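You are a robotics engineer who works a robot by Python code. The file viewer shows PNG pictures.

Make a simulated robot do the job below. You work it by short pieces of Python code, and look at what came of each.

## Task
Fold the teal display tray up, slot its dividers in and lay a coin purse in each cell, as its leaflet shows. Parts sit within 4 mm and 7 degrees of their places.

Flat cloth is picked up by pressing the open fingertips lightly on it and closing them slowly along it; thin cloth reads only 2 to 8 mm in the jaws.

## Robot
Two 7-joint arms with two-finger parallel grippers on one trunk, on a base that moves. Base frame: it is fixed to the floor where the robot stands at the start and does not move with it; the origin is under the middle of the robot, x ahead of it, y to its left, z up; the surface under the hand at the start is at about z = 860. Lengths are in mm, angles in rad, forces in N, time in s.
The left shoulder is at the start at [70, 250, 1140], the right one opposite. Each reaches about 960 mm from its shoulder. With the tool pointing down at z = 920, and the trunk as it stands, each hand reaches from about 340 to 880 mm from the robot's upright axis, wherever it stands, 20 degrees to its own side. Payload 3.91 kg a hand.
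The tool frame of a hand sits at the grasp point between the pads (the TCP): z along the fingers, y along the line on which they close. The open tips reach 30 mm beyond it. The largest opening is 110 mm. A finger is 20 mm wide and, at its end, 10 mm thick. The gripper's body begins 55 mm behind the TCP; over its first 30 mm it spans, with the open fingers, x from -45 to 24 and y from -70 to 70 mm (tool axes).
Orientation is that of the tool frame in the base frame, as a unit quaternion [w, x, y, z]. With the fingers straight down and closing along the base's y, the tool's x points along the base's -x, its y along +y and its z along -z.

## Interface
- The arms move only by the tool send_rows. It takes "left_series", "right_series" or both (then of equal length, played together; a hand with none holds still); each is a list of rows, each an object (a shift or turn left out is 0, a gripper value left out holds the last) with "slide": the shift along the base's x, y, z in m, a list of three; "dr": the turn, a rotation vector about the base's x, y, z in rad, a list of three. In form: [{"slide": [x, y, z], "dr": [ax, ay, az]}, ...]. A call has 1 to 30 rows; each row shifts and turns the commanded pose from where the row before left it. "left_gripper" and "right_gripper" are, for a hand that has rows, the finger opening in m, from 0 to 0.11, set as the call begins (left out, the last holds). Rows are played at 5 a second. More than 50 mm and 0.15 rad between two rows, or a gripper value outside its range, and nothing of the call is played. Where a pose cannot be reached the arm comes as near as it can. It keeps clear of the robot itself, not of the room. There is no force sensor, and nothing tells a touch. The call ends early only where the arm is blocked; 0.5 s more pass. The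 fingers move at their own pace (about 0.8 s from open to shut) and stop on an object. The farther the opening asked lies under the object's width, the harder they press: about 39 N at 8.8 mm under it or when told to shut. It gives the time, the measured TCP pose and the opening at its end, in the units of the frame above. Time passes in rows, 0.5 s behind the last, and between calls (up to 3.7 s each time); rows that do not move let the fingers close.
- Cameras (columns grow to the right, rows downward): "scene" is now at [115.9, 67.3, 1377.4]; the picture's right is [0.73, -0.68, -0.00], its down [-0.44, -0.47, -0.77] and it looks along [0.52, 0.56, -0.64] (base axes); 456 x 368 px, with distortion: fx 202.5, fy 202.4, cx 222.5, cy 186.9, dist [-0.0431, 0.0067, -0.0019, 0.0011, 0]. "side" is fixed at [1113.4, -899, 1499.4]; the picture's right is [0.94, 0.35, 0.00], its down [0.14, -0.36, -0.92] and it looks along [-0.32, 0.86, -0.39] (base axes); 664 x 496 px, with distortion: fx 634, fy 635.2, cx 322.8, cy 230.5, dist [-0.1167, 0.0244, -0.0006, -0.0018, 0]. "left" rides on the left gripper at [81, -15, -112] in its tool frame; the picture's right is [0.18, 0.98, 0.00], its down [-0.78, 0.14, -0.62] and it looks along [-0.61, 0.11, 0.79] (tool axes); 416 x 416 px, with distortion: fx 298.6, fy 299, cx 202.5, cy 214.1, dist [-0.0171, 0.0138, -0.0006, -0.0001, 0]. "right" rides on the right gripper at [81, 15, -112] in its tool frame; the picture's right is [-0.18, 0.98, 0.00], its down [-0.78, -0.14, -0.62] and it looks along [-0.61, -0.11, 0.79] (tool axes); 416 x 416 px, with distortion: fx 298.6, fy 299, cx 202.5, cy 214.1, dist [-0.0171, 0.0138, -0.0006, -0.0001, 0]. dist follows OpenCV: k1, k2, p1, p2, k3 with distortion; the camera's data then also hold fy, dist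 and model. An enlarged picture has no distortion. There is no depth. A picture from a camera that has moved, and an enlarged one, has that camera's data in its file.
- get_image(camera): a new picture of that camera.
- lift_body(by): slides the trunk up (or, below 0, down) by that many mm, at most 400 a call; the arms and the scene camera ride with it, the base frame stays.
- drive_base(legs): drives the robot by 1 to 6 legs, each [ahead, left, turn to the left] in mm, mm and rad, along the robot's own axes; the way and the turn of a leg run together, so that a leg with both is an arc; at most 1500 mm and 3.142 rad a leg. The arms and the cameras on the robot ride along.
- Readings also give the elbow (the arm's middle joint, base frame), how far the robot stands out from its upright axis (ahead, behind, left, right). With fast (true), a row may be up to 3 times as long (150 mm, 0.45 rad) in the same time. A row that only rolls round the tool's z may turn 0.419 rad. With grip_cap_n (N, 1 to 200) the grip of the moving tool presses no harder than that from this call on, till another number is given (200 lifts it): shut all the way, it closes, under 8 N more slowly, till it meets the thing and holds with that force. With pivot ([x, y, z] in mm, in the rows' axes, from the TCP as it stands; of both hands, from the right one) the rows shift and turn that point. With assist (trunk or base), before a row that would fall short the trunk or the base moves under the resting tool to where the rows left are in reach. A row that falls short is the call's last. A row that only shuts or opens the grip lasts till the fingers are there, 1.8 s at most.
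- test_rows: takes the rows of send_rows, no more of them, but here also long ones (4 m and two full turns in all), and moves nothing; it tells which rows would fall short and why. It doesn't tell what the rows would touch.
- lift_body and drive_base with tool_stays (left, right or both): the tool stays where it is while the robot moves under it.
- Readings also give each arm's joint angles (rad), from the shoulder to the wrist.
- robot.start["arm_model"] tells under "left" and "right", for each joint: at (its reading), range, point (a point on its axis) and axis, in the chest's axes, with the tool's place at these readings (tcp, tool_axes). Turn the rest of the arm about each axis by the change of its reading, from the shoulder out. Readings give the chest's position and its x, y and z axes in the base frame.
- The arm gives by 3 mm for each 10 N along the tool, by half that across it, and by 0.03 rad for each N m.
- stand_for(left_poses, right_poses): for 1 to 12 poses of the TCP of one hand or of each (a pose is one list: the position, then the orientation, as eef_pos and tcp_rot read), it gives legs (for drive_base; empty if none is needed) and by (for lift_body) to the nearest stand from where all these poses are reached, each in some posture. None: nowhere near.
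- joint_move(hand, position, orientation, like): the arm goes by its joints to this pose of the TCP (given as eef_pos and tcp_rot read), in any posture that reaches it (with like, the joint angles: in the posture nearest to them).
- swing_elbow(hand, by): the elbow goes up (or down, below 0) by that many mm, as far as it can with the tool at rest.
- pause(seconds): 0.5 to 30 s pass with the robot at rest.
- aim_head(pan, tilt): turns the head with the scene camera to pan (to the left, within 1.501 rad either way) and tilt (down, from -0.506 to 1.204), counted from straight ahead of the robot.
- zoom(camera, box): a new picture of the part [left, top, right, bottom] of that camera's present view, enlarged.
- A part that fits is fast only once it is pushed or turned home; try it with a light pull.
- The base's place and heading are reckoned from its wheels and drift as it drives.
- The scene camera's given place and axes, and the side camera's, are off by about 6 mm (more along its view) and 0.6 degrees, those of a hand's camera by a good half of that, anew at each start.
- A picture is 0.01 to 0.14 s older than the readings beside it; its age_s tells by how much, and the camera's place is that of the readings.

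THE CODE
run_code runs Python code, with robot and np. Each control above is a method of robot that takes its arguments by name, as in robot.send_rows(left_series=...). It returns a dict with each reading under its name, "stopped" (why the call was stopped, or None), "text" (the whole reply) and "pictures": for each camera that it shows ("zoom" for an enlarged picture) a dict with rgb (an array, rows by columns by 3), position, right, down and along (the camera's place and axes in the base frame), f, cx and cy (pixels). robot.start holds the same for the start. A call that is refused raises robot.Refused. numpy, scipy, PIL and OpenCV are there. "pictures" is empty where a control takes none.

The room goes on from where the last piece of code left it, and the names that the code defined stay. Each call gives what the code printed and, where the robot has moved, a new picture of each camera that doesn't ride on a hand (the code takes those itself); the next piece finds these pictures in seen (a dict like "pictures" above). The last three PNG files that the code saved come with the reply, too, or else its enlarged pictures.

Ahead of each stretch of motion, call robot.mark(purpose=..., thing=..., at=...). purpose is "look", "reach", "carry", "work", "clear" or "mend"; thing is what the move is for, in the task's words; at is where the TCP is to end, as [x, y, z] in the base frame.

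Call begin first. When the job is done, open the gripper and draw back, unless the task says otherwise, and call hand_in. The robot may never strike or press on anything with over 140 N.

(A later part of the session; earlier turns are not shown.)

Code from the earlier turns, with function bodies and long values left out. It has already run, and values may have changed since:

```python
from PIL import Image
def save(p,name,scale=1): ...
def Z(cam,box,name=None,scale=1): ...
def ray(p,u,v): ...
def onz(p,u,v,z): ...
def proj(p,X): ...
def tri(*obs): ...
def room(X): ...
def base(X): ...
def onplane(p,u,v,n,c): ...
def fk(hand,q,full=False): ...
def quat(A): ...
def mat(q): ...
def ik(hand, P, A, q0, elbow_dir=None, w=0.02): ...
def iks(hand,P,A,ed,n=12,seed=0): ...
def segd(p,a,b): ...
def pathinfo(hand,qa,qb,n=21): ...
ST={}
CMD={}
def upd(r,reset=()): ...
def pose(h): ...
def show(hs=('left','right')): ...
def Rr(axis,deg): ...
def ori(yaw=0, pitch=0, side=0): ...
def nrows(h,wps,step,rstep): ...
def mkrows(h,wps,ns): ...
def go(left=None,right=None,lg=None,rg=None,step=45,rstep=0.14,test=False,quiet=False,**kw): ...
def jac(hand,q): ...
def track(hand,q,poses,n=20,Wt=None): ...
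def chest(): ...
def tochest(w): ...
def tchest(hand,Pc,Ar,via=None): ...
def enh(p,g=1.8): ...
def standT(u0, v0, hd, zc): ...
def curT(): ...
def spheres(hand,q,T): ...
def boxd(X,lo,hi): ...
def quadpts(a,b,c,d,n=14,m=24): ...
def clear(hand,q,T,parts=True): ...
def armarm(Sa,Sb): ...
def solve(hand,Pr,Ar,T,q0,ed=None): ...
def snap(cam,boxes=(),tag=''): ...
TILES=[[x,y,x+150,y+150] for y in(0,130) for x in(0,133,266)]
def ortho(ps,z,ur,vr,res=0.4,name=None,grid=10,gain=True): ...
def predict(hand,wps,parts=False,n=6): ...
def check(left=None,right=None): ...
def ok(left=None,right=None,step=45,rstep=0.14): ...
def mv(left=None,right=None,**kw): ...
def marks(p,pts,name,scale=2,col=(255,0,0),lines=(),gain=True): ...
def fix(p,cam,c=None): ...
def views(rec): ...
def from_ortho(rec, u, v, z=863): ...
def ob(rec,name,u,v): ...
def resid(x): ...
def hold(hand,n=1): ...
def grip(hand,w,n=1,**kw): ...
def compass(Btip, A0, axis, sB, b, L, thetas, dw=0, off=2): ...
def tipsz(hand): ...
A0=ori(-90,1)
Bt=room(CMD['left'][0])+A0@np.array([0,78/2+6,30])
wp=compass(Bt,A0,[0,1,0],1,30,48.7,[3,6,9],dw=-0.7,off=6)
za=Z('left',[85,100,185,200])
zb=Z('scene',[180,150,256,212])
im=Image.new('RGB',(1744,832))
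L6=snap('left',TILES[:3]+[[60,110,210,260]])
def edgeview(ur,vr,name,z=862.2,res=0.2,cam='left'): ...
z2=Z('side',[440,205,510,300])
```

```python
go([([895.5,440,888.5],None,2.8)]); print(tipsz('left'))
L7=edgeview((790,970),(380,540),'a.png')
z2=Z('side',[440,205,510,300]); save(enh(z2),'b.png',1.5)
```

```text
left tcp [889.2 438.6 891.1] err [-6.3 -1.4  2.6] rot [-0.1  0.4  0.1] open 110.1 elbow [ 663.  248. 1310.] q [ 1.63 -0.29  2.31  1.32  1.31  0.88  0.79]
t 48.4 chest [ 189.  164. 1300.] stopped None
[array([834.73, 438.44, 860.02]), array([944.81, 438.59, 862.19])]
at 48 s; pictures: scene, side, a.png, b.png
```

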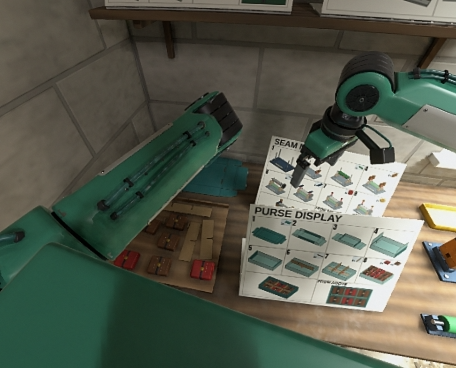

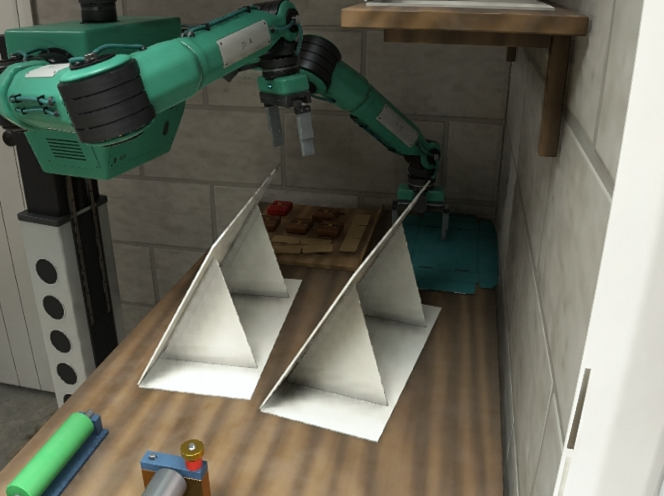

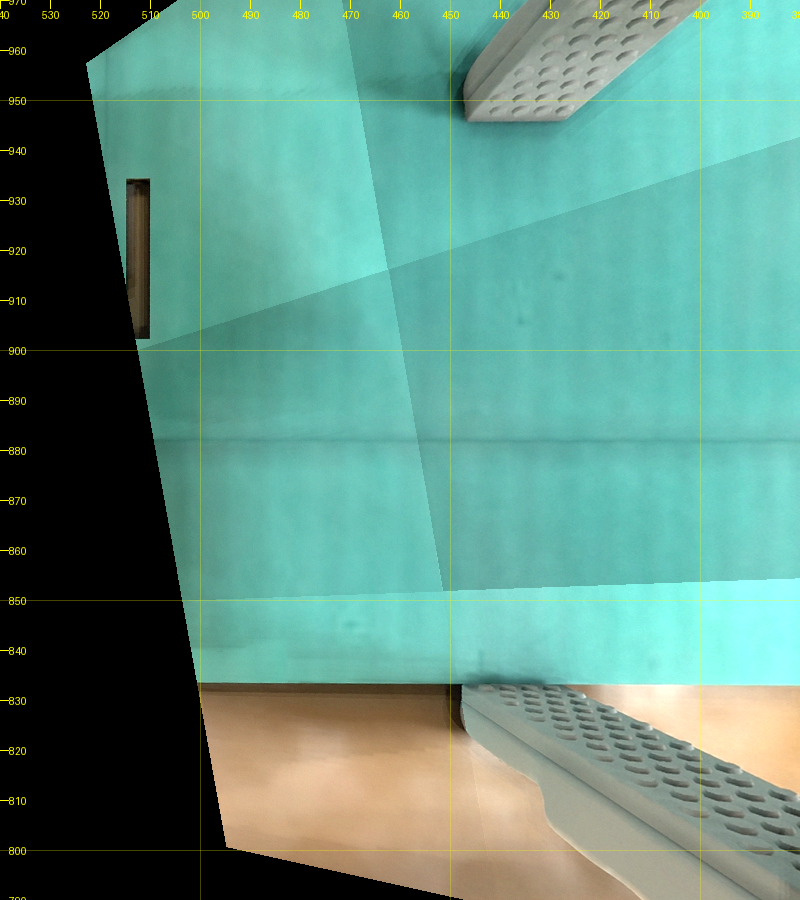

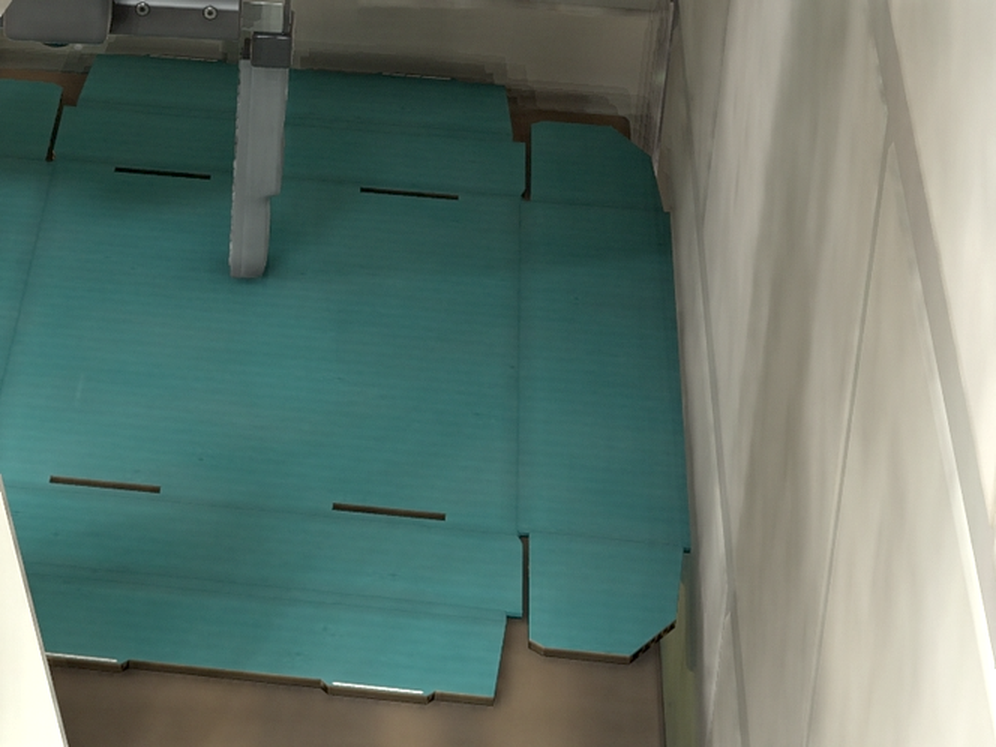

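```python
def arcpath(hinge_u,v,sgn,yaw,phis,inter,zB,L=48.7,w=110,hz=862.2,dz=0):
    # flap lies on the -sgn side of the hinge; the hand leans toward +sgn
    out=[]
    for ph,it in zip(phis,inter):
        f=np.radians(ph); a=np.array([hinge_u+sgn*(-L*np.cos(f)-2.8*np.sin(f)+it),v,hz+L*np.sin(f)-2.8*np.cos(f)+dz])
        th=np.degrees(np.arcsin((a[2]-zB)/(w+8))); A=ori(yaw,-sgn*th)
        n=A[:,1]*np.sign(A[0,1]*sgn)
        out.append((a+n*w/2-A[:,2]*30,A))
    return out
robot.mark(purpose='work',thing='near long wall of the display tray',at=list(base([918,440,905])))
wp=arcpath(882,440,1,-90,[7,15,23,31,39,47],[6.8,6.5,6,5.5,5,4.5],857,dz=-2)
print([w[0].round(1) for w in wp]); check(wp)
if mv(wp):
    print(tipsz('left'))
    save(enh(robot.get_image(camera='left')['pictures']['left']),'a.png',2); zb=Z('scene',[180,150,256,212],'b.png',2)
```

```text
[array([896.7, 440. , 890.3]), array([898.7, 440. , 893.8]), array([901.3, 440. , 897.1]), array([904.6, 440. , 900.1]), array([908.4, 440. , 902.8]), array([912.9, 440. , 905.2])]
left q_end [ 1.5  -0.15  2.19  0.85  1.03  1.35  1.14] {}
arm-arm 86
left tcp [908.7 439.1 909.9] err [-4.1 -0.9  4.7] rot [-0.   0.2 -0.1] open 107.7 elbow [ 675.  294. 1269.] q [ 1.52 -0.17  2.19  0.91  1.04  1.34  1.11]
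t 49.9 chest [ 189.  164. 1300.] stopped None
[array([848.17, 439.22, 898.48]), array([950.34, 438.97, 864.4 ])]
at 50 s; pictures: scene, side, a.png, b.png
```

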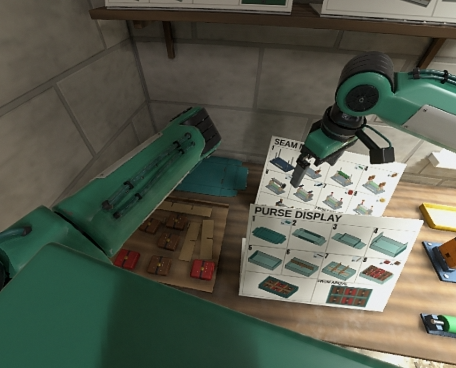

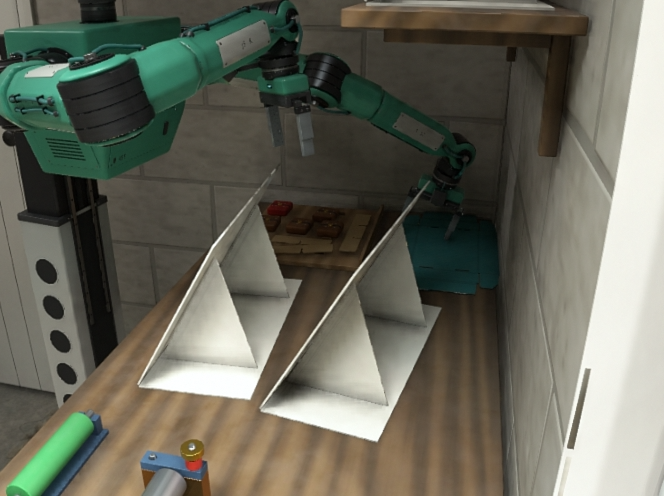

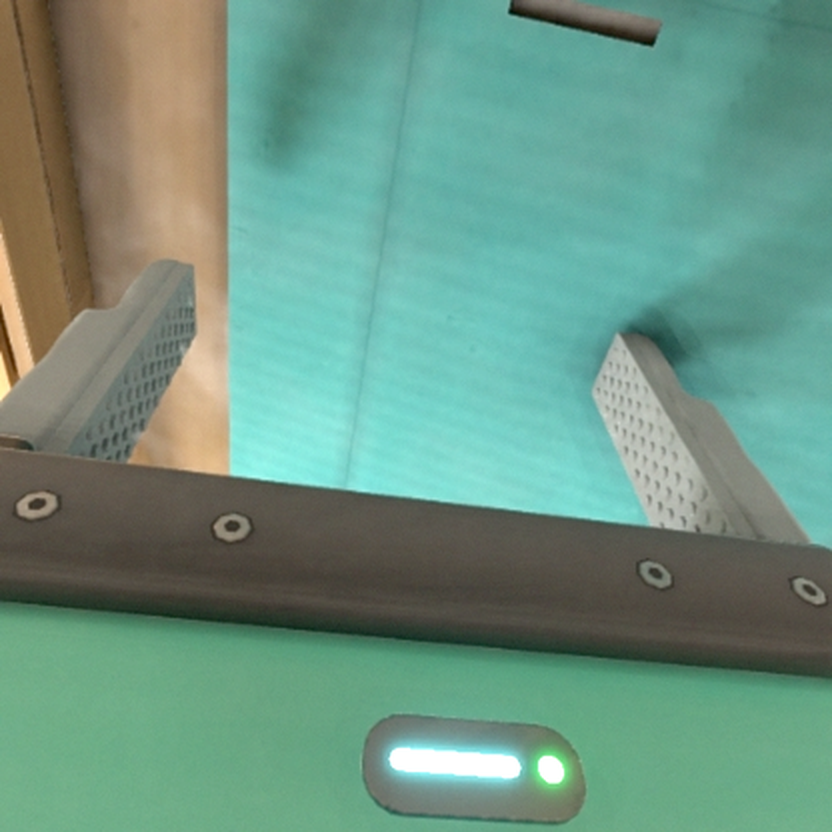

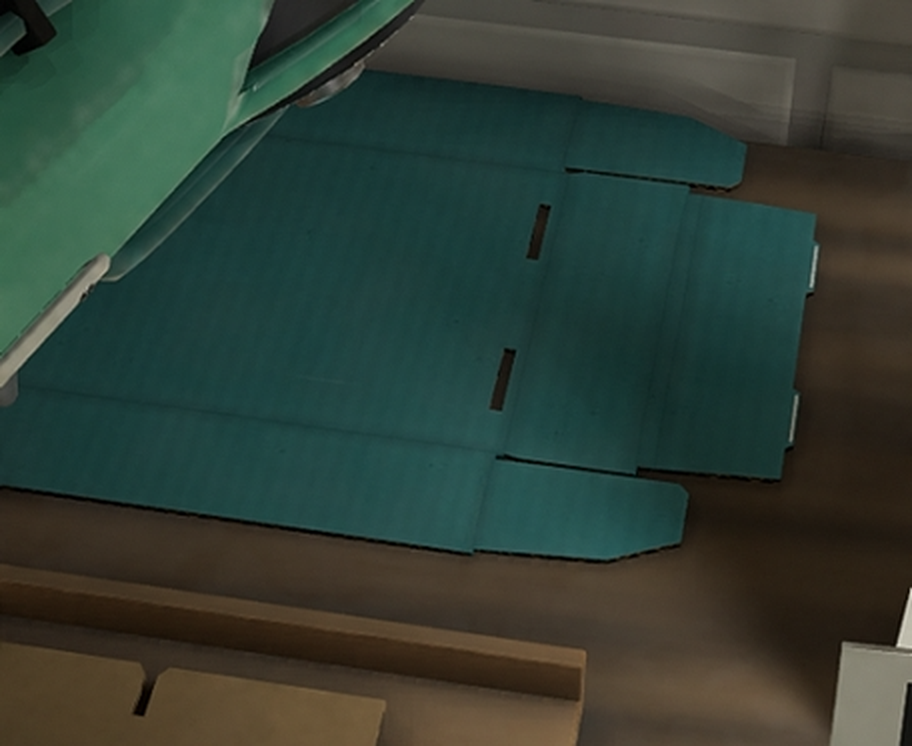

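```python
robot.mark(purpose='mend',thing='near long wall of the display tray',at=list(base([892,440,897])))
wp=[([908,440,914],None,9),([883,440,900],ori(-90,2.2),14),([884,440,889.7],None,6),([892.5,440,889.7],None,5)]
go(wp,lg=110); print(tipsz('left'))
za0=Z('left',[65,110,135,180])
go([([892.5,440,898],None,5)]); print(tipsz('left'))
za=Z('left',[65,110,135,180]); im=Image.new('RGB',(1664,832)); im.paste(marks(za0,[],None),(0,0)); im.paste(marks(za,[],None),(832,0)); im.save('a.png')
zb=Z('scene',[180,150,256,212],'b.png',2)
```

```text
left tcp [889.  440.6 890.4] err [-3.5  0.6  0.7] rot [ 0.1  0.6 -0.2] open 110.0 elbow [ 657.  251. 1314.] q [ 1.64 -0.29  2.32  1.33  1.31  0.87  0.77]
t 52.2 chest [ 191.  165. 1300.] stopped None
[array([834.8 , 440.84, 858.92]), array([944.76, 440.51, 861.9 ])]
left tcp [889.5 441.3 898.7] err [-3.   1.3  0.7] rot [ 0.2  0.6 -0.2] open 110.0 elbow [ 658.  250. 1320.] q [ 1.65 -0.29  2.31  1.34  1.31  0.87  0.77]
t 53.1 chest [ 192.  165. 1300.] stopped None
[array([835.36, 441.61, 867.14]), array([945.31, 441.29, 870.29])]
at 53 s; pictures: scene, side, a.png, b.png
```

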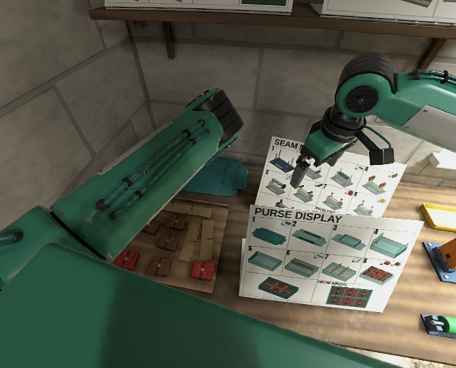

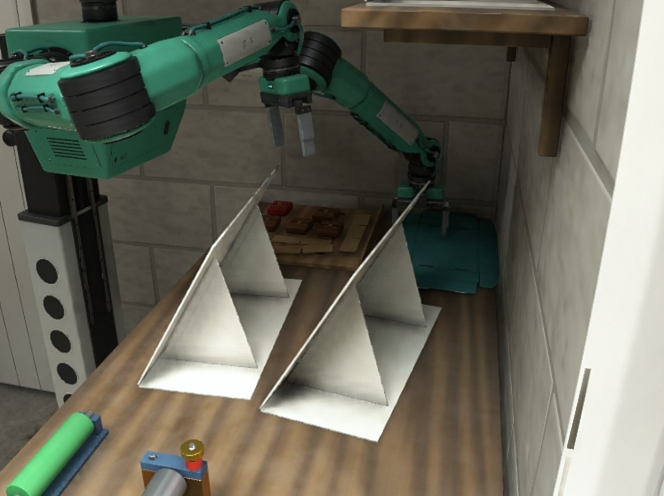

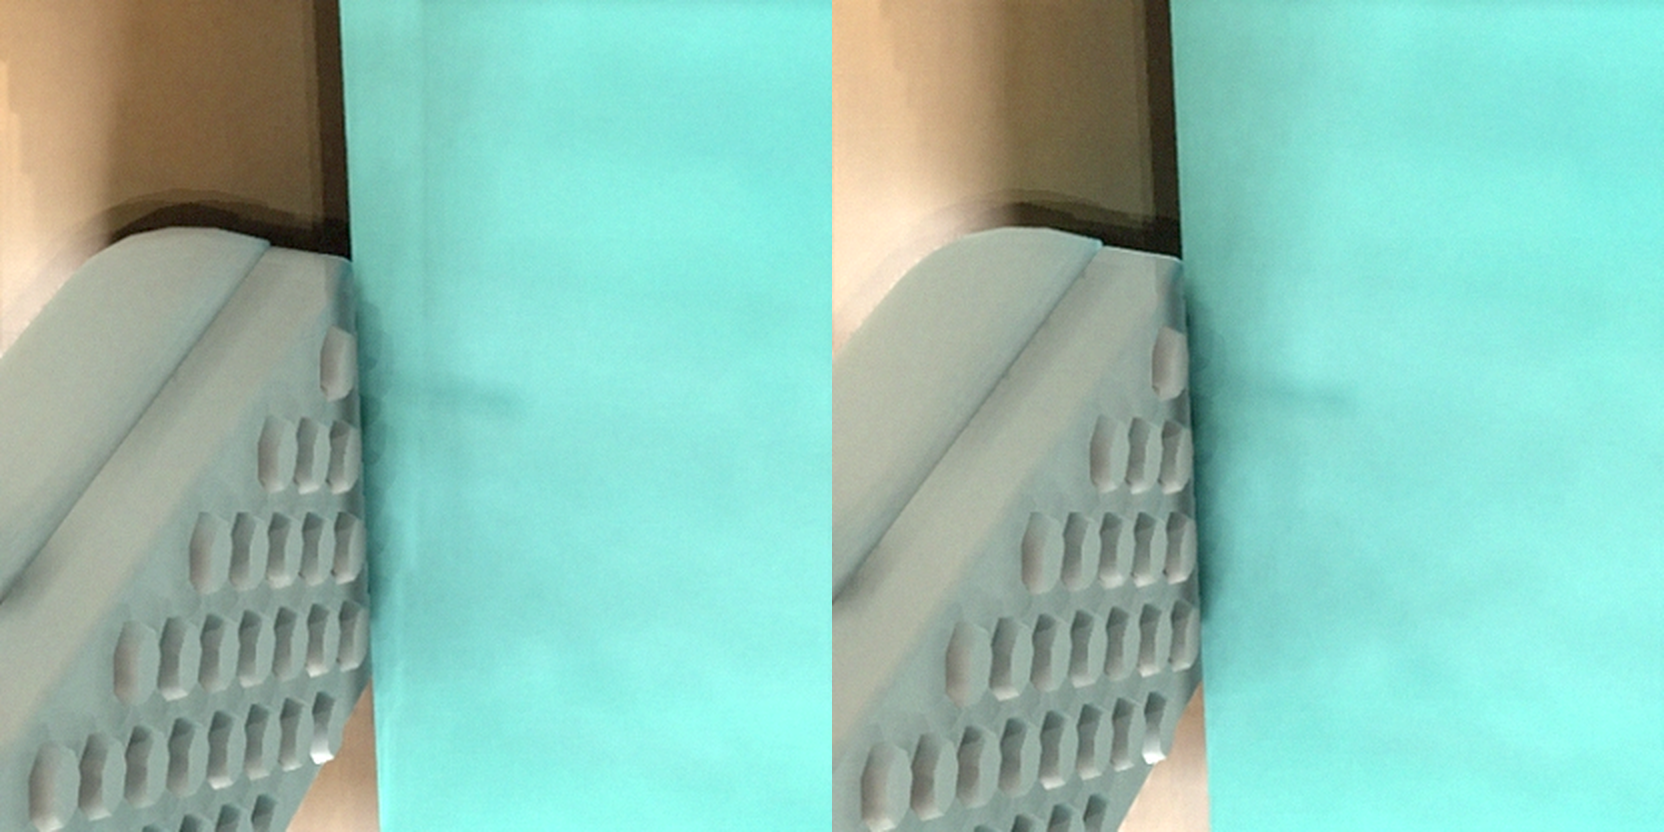

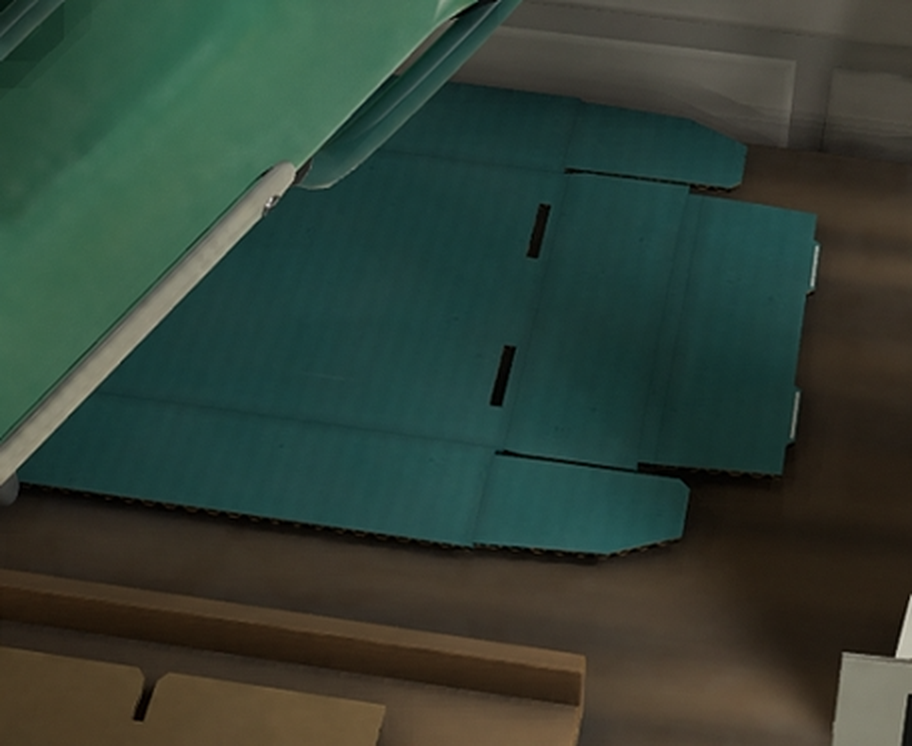

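```python
robot.mark(purpose='work',thing='near long wall of the display tray',at=list(base([897,440,893])))
def Atip(hand='left',s=-1,w=110):
    P,A=CMD[hand]; return room(P+A@np.array([0,s*w/2,30]))
def byA(a,A,s=-1,w=110): return (np.array(a,float)-A@np.array([0,s*w/2,30]),A)
a0=Atip(); print(a0)
go([byA(a0+[1.5,0,0],ori(-90,0)),byA(a0+[2,0,0],ori(-90,-3.3))]); print(tipsz('left'))
def two(box1=[65,110,135,180],name='a.png'):
    za=Z('left',box1); zb=Z('scene',[180,150,256,212]); im=Image.new('RGB',(1744,832)); im.paste(marks(za,[],None),(0,0)); im.paste(marks(zb,[],None),(832,0)); im.save(name); return za,zb
za,zb=two()
```

```text
[838.69 440.   865.91]
left tcp [896.2 440.4 895.9] err [-1.1  0.4  3.2] rot [ 0.1 -0.5 -0.1] open 109.3 elbow [ 663.  256. 1303.] q [ 1.61 -0.27  2.28  1.25  1.23  0.97  0.87]
t 53.9 chest [ 191.  164. 1300.] stopped None
[array([840.14, 440.51, 868.64]), array([949.31, 440.37, 863.23])]
at 54 s; pictures: scene, side, a.png
```

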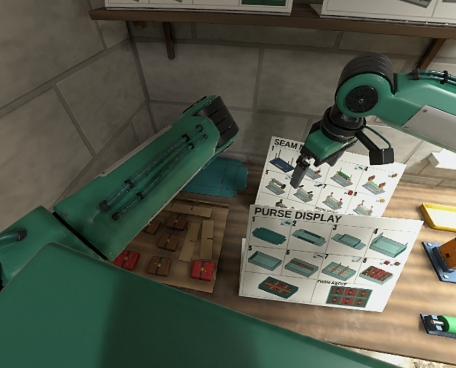

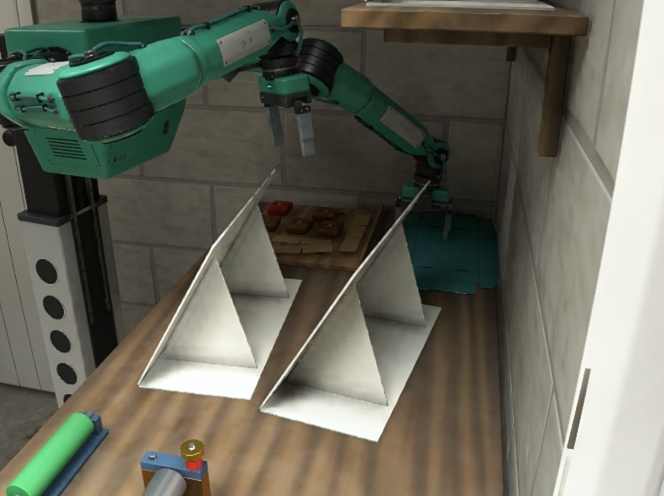

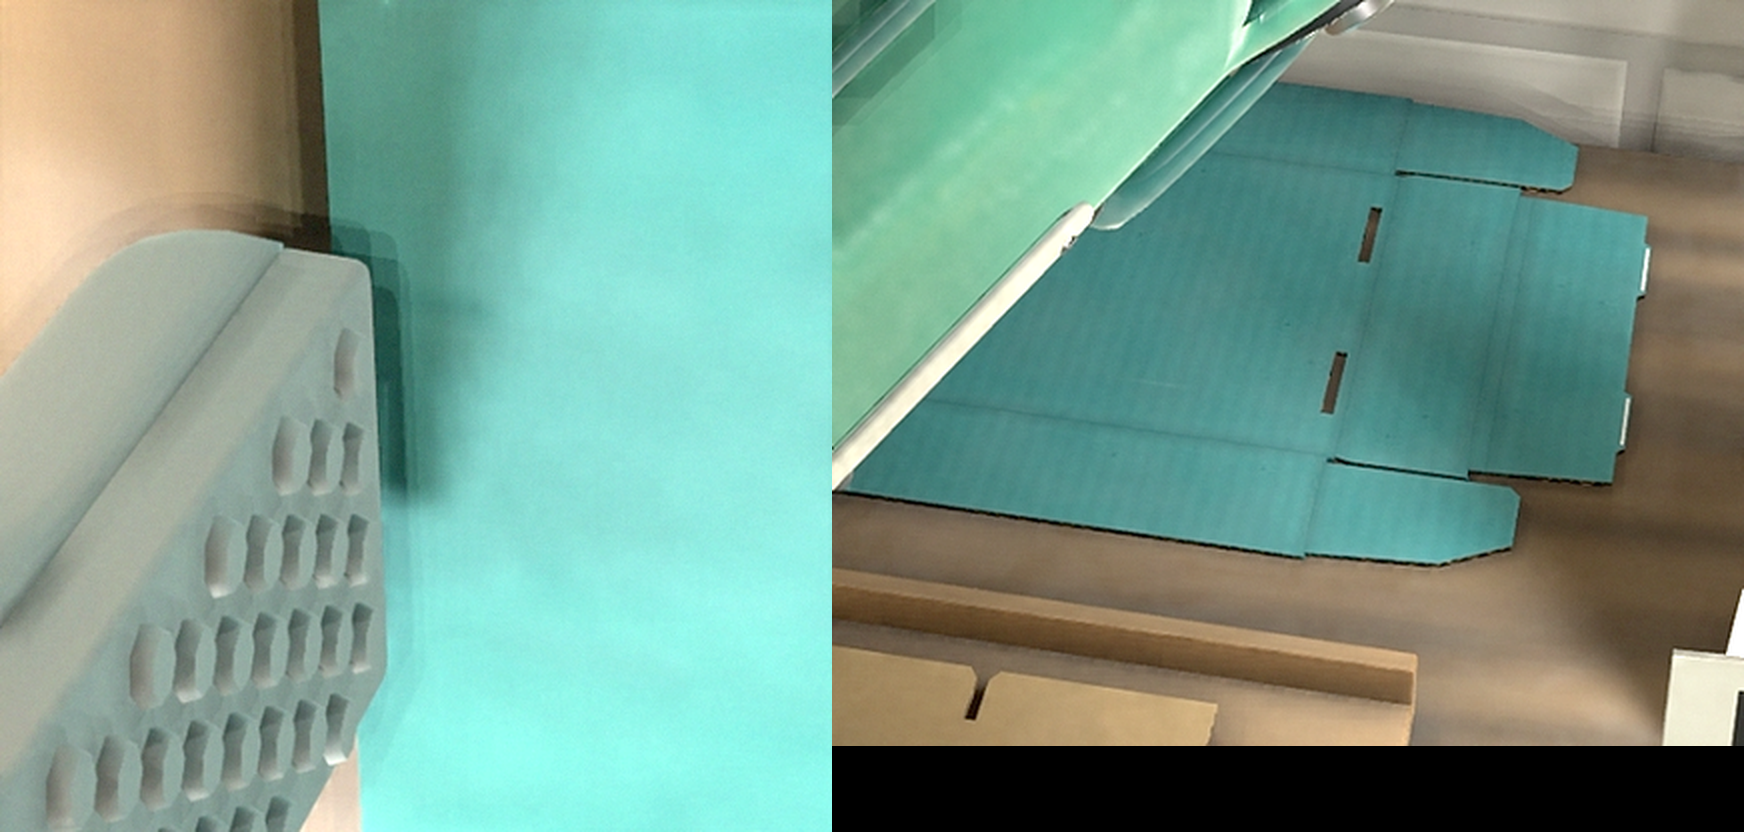

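```python
robot.mark(purpose='mend',thing='near long wall of the display tray',at=list(base([897,440,928])))
A2=ori(-90,2.2)
wp=[([893,440,901],ori(-90,0),9),([884,440,897],A2,10),([884,440,889.4],None,8),([893.2,440,889.4],None,5)]
for h in (8,18,28,38): wp.append(([893.2+251.4-np.sqrt(251.4**2-h*h),440,889.4+h],None,11))
go(wp,lg=110); print(tipsz('left'))
za1=Z('left',[65,110,135,180])
r=robot.pause(seconds=1.0); upd(r); show(('left',))
za2=Z('left',[65,110,135,180]); im=Image.new('RGB',(1664,832)); im.paste(marks(za1,[],None),(0,0)); im.paste(marks(za2,[],None),(832,0)); im.save('a.png')
zb=Z('scene',[180,150,256,212],'b.png',2)
```

```text
left tcp [892.7 441.5 927.7] err [-3.4  1.5  0.3] rot [-0.1  0.6 -0.2] open 109.9 elbow [ 656.  242. 1334.] q [ 1.69 -0.31  2.29  1.37  1.3   0.92  0.77]
t 56.2 chest [ 191.  165. 1300.] stopped None
[array([838.65, 441.58, 896.16]), array([948.5 , 441.26, 899.26])]
left tcp [892.8 441.4 927.7] err [-3.3  1.4  0.3] rot [-0.1  0.6 -0.2] open 109.9 elbow [ 656.  242. 1334.] q [ 1.69 -0.31  2.29  1.37  1.3   0.92  0.77]
t 57.2 chest [ 191.  165. 1300.] stopped None
at 57 s; pictures: scene, side, a.png, b.png
```

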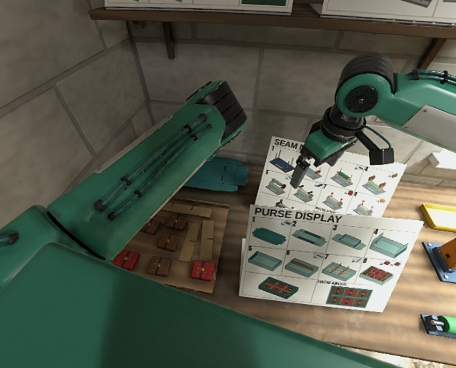

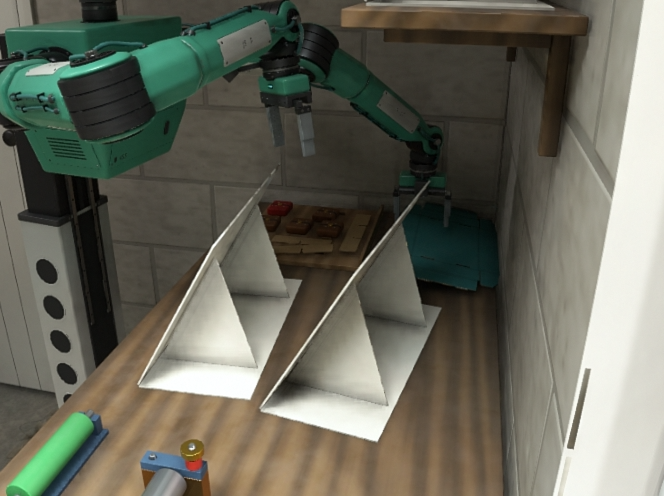

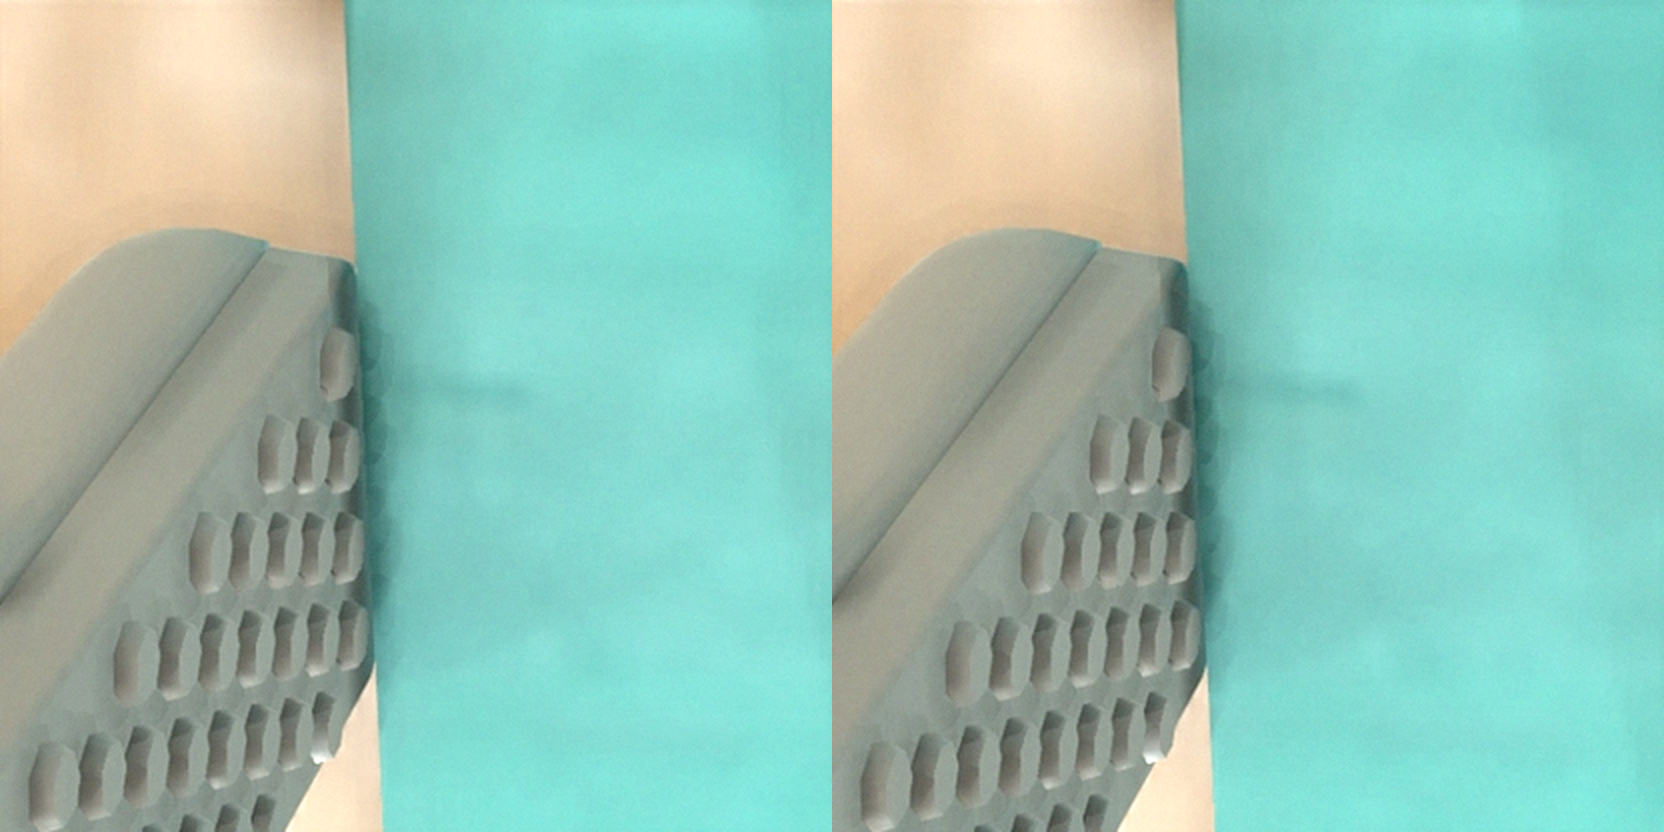

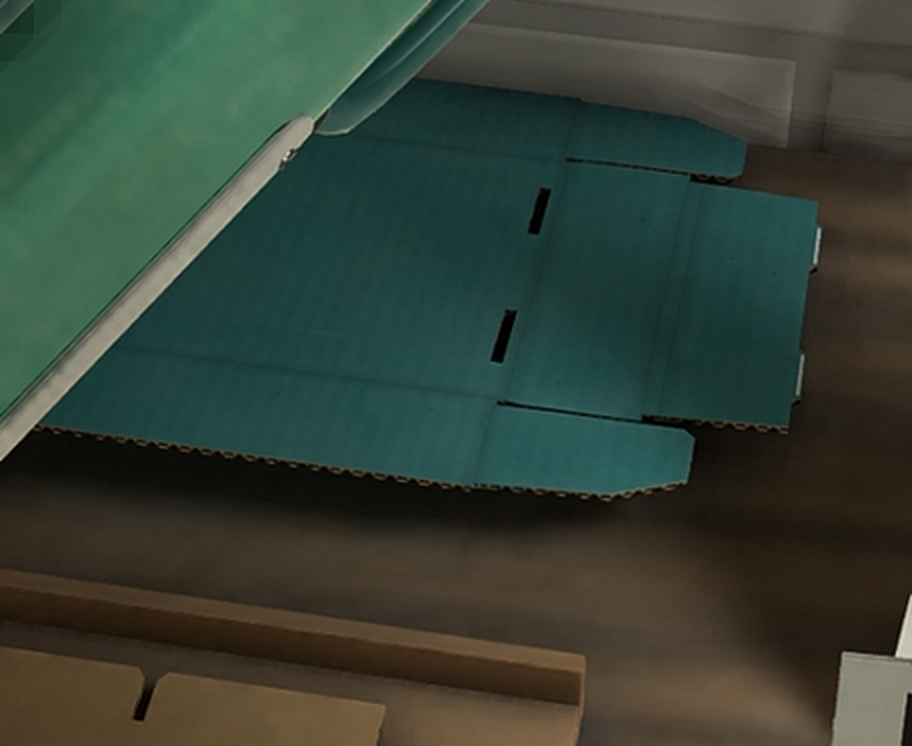

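```python
def byT(pt,A,t): return (np.array(pt,float)-A@np.array(t,float),A)
AR=ori(0,25,0); FC=[-10,0,30]
for AR in (ori(0,25,0),ori(0,22,10),ori(0,20,0)):
    Rw=[([735,170,1215],ori(25,10)),([785,270,1100],ori(5,15)),byT([825,292,930],AR,FC),byT([838,292,873],AR,FC),byT([849,292,871],AR,FC)]
    check(None,Rw); print(ok(None,Rw))
    T=curT(); Q=predict('right',Rw)
    print([round(clear('right',q,T,False)[0]['leaf']) for q in Q[2::3]])
    Sl=spheres('left',np.array(ST['left_joint angles']),T)[0]
    print([round(armarm(Sl,spheres('right',q,T)[0])) for q in Q[2::3]])
```

```text
right q_end [ 1.28 -0.25 -1.85  1.02  0.98 -1.13  1.36] {'shelf': 38, 'leaf': -22}
arm-arm -77
NOT OK: right hand would fall short: row 3, 4, 5, 6, 7, 8 (row 3: the arm would meet the other arm; short by 13.0 mm and 0.017 rad; another posture of the arm reaches the last pose; with assist the robot looks for a place from which the rows are in reach)
False
[75, 124, 113, 98, 61, 11, -3, -21, -21, -22]
[3, -44, -60, -77, -32, 13, 30, 34, 34, 32]
right q_end [ 1.24 -0.16 -1.77  1.08  1.01 -1.01  1.34] {'shelf': 38, 'leaf': -30}
arm-arm -77
NOT OK: right hand would fall short: row 3, 4, 5, 6, 7, 8 (row 3: the arm would meet the other arm; short by 13.0 mm and 0.017 rad; another posture of the arm reaches the last pose; with assist the robot looks for a place from which the rows are in reach)
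False
[75, 124, 113, 98, 52, 5, -13, -29, -30, -30]
[3, -44, -60, -77, -27, 26, 47, 48, 49, 51]
right q_end [ 1.27 -0.26 -1.81  0.95  1.07 -1.15  1.26] {'shelf': 38, 'leaf': -20}
arm-arm -77
NOT OK: right hand would fall short: row 3, 4, 5, 6, 7, 8 (row 3: the arm would meet the other arm; short by 13.0 mm and 0.017 rad; another posture of the arm reaches the last pose; with assist the robot looks for a place from which the rows are in reach)
False
[75, 124, 113, 98, 60, 18, 0, -19, -19, -20]
[3, -44, -60, -77, -38, 1, 24, 34, 33, 34]
at 57 s; pictures: scene, side
```

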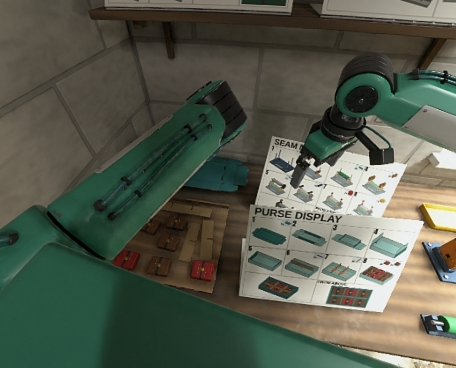

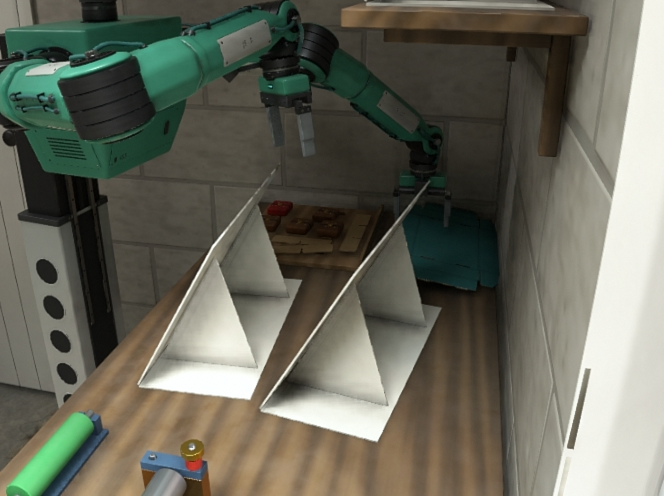

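```python
robot.mark(purpose='work',thing='near long wall of the display tray',at=list(base([922,440,905])))
a0=Atip(); print(a0)
wp=[byA(a0+[du,0,0],ori(-90,th)) for du,th in((2.5,-2),(4.2,-6),(8.7,-10),(10.5,-13.5),(13,-17),(17.5,-19.3))]
check(wp)
if mv(wp):
    print(tipsz('left')); za,zb=two([45,60,245,260])
```

```text
[842.28 440.   895.31]
left q_end [ 1.48 -0.12  2.18  0.78  1.02  1.39  1.18] {'back': 46}
arm-arm 78
left tcp [919.7 437.5 910.7] err [-1.9 -2.5  5.3] rot [-0.4 -0.6 -0.2] open 108.6 elbow [ 678.  307. 1262.] q [ 1.5  -0.14  2.18  0.83  1.03  1.37  1.14]
t 58.9 chest [ 189.  164. 1302.] stopped None
[array([858.68, 437.66, 899.71]), array([961.54, 436.99, 864.87])]
at 59 s; pictures: scene, side, a.png
```

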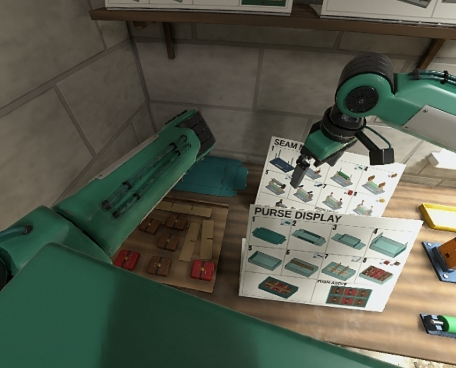

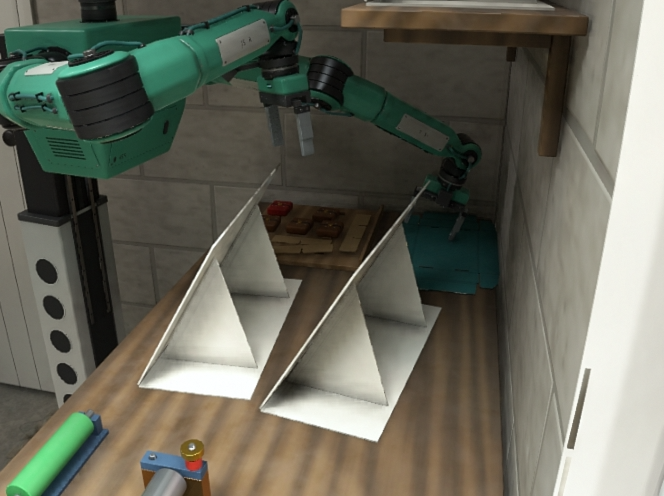

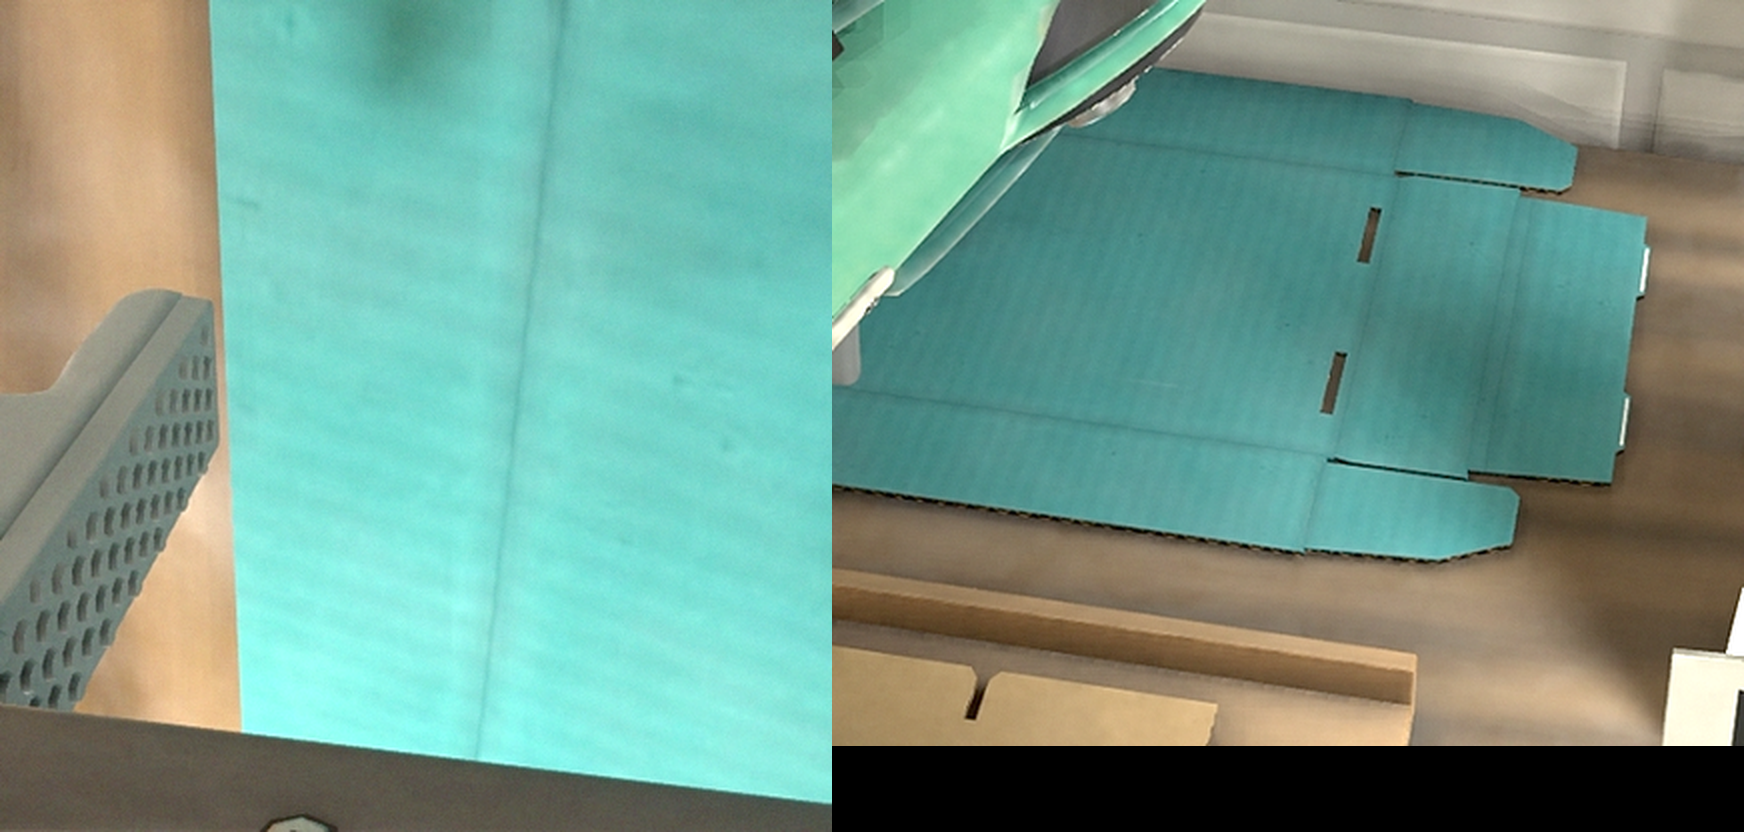

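```python
C8=snap('scene',[[180,150,256,212]]); ortho(views(C8),862.2,(800,1090),(150,440),0.3,'a.png')
R8=snap('right',[[235,150,305,220]]); save(enh(R8['zooms'][0]),'b.png',2)
L8=edgeview((790,970),(380,540),'c.png')
```

```text
at 59 s; pictures: a.png, b.png, c.png
```

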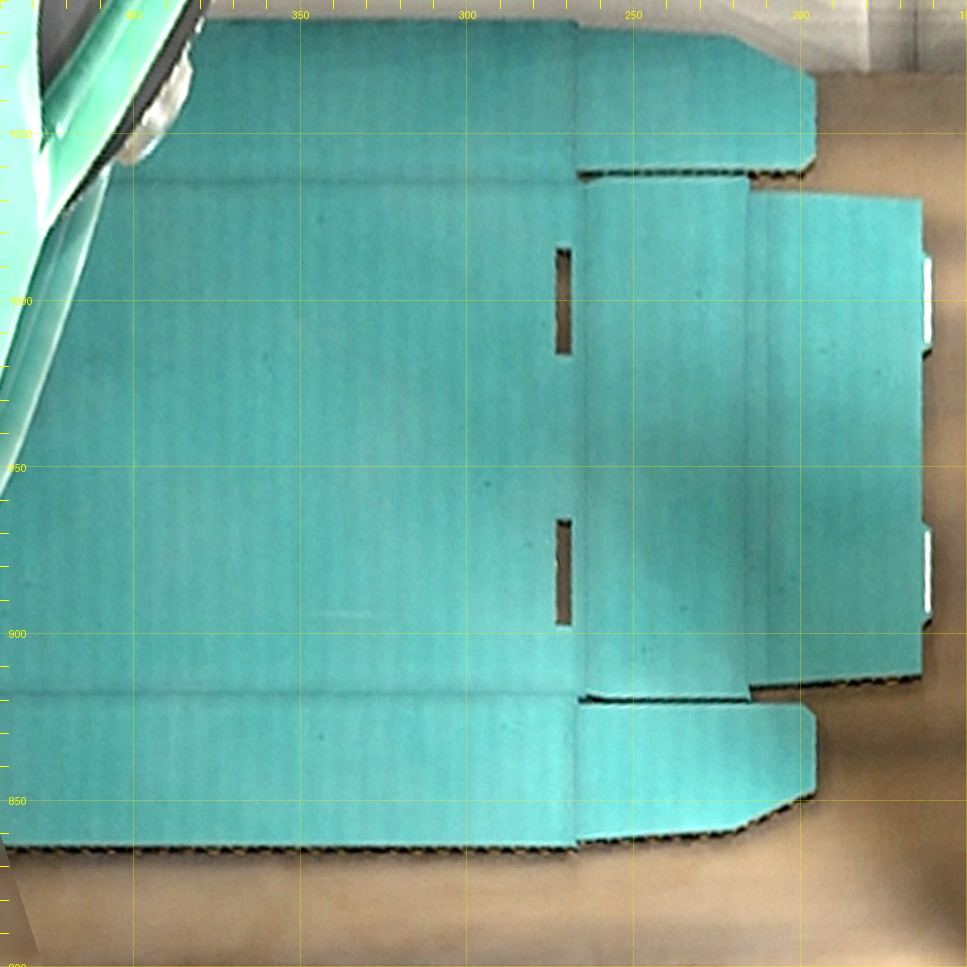

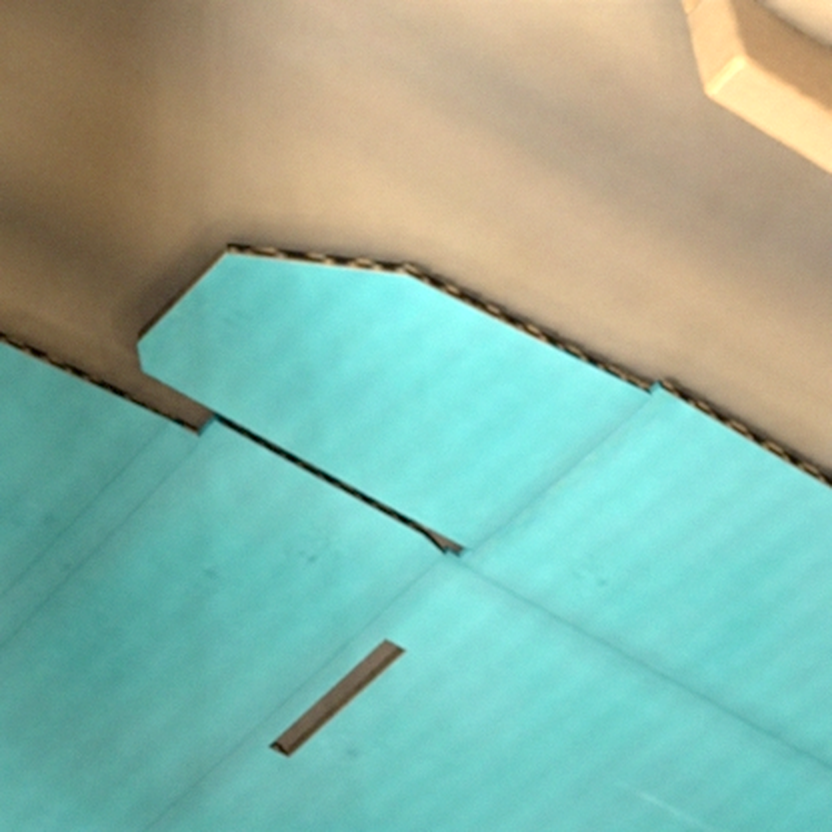

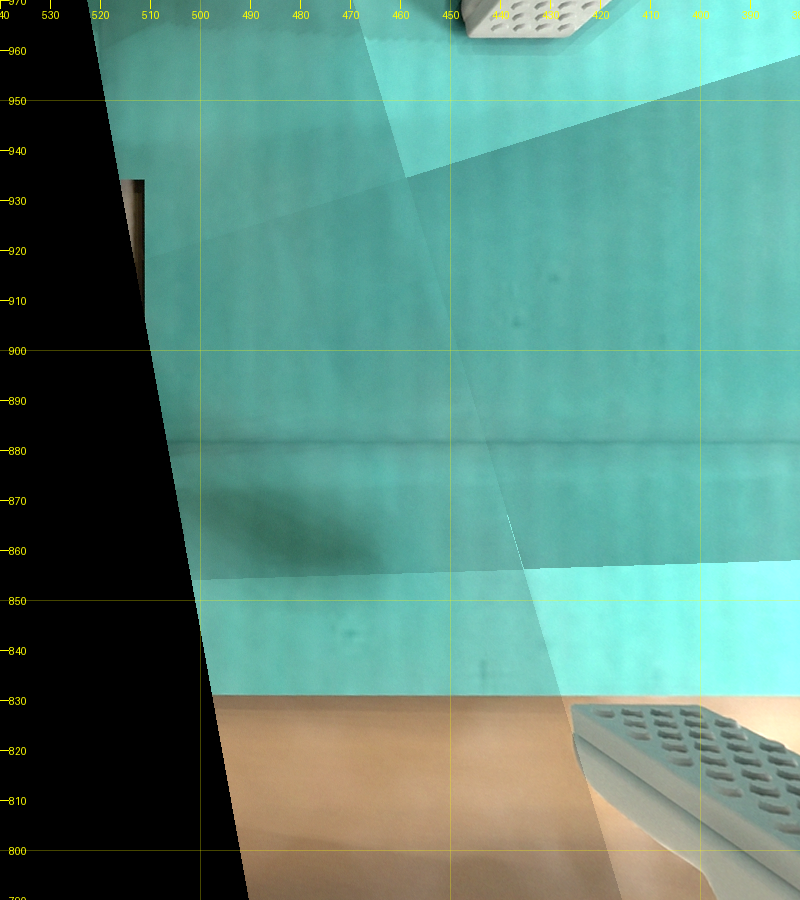

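```python
robot.mark(purpose='mend',thing='near long wall of the display tray',at=list(base([886,440,883])))
go([([914,440,916],None,11),([885,440,903],ori(-90,-1),16),([886.5,440,893],None,10),([886.5,440,882.5],None,6)],lg=110,rstep=0.15)
print(tipsz('left'))
za0=Z('left',[65,110,135,180])
robot.mark(purpose='work',thing='near long wall of the display tray',at=list(base([915,440,900])))
grip('left',70,n=2,grip_cap_n=25); print(tipsz('left'))
za=Z('left',[65,110,135,180]); im=Image.new('RGB',(1664,832)); im.paste(marks(za0,[],None),(0,0)); im.paste(marks(za,[],None),(832,0)); im.save('a.png')
```

```text
left tcp [886.2 439.7 892.5] err [-0.3 -0.3 10. ] rot [ 0.1 -1.3 -0.2] open 109.4 elbow [ 661.  251. 1311.] q [ 1.64 -0.29  2.32  1.32  1.29  0.88  0.79]
t 60.9 chest [ 188.  163. 1299.] stopped None
[array([831.68, 439.99, 862.18]), array([941.08, 439.53, 862.82])]
left tcp [881.3 440.3 892. ] err [-5.2  0.3  9.5] rot [ 0.1 -0.8 -0. ] open 91.9 elbow [ 658.  252. 1311.] q [ 1.63 -0.28  2.32  1.32  1.28  0.9   0.8 ]
t 66.3 chest [ 187.  163. 1300.] stopped None
[array([835.27, 440.35, 862.19]), array([927.17, 440.34, 861.81])]
at 66 s; pictures: scene, side, a.png
```

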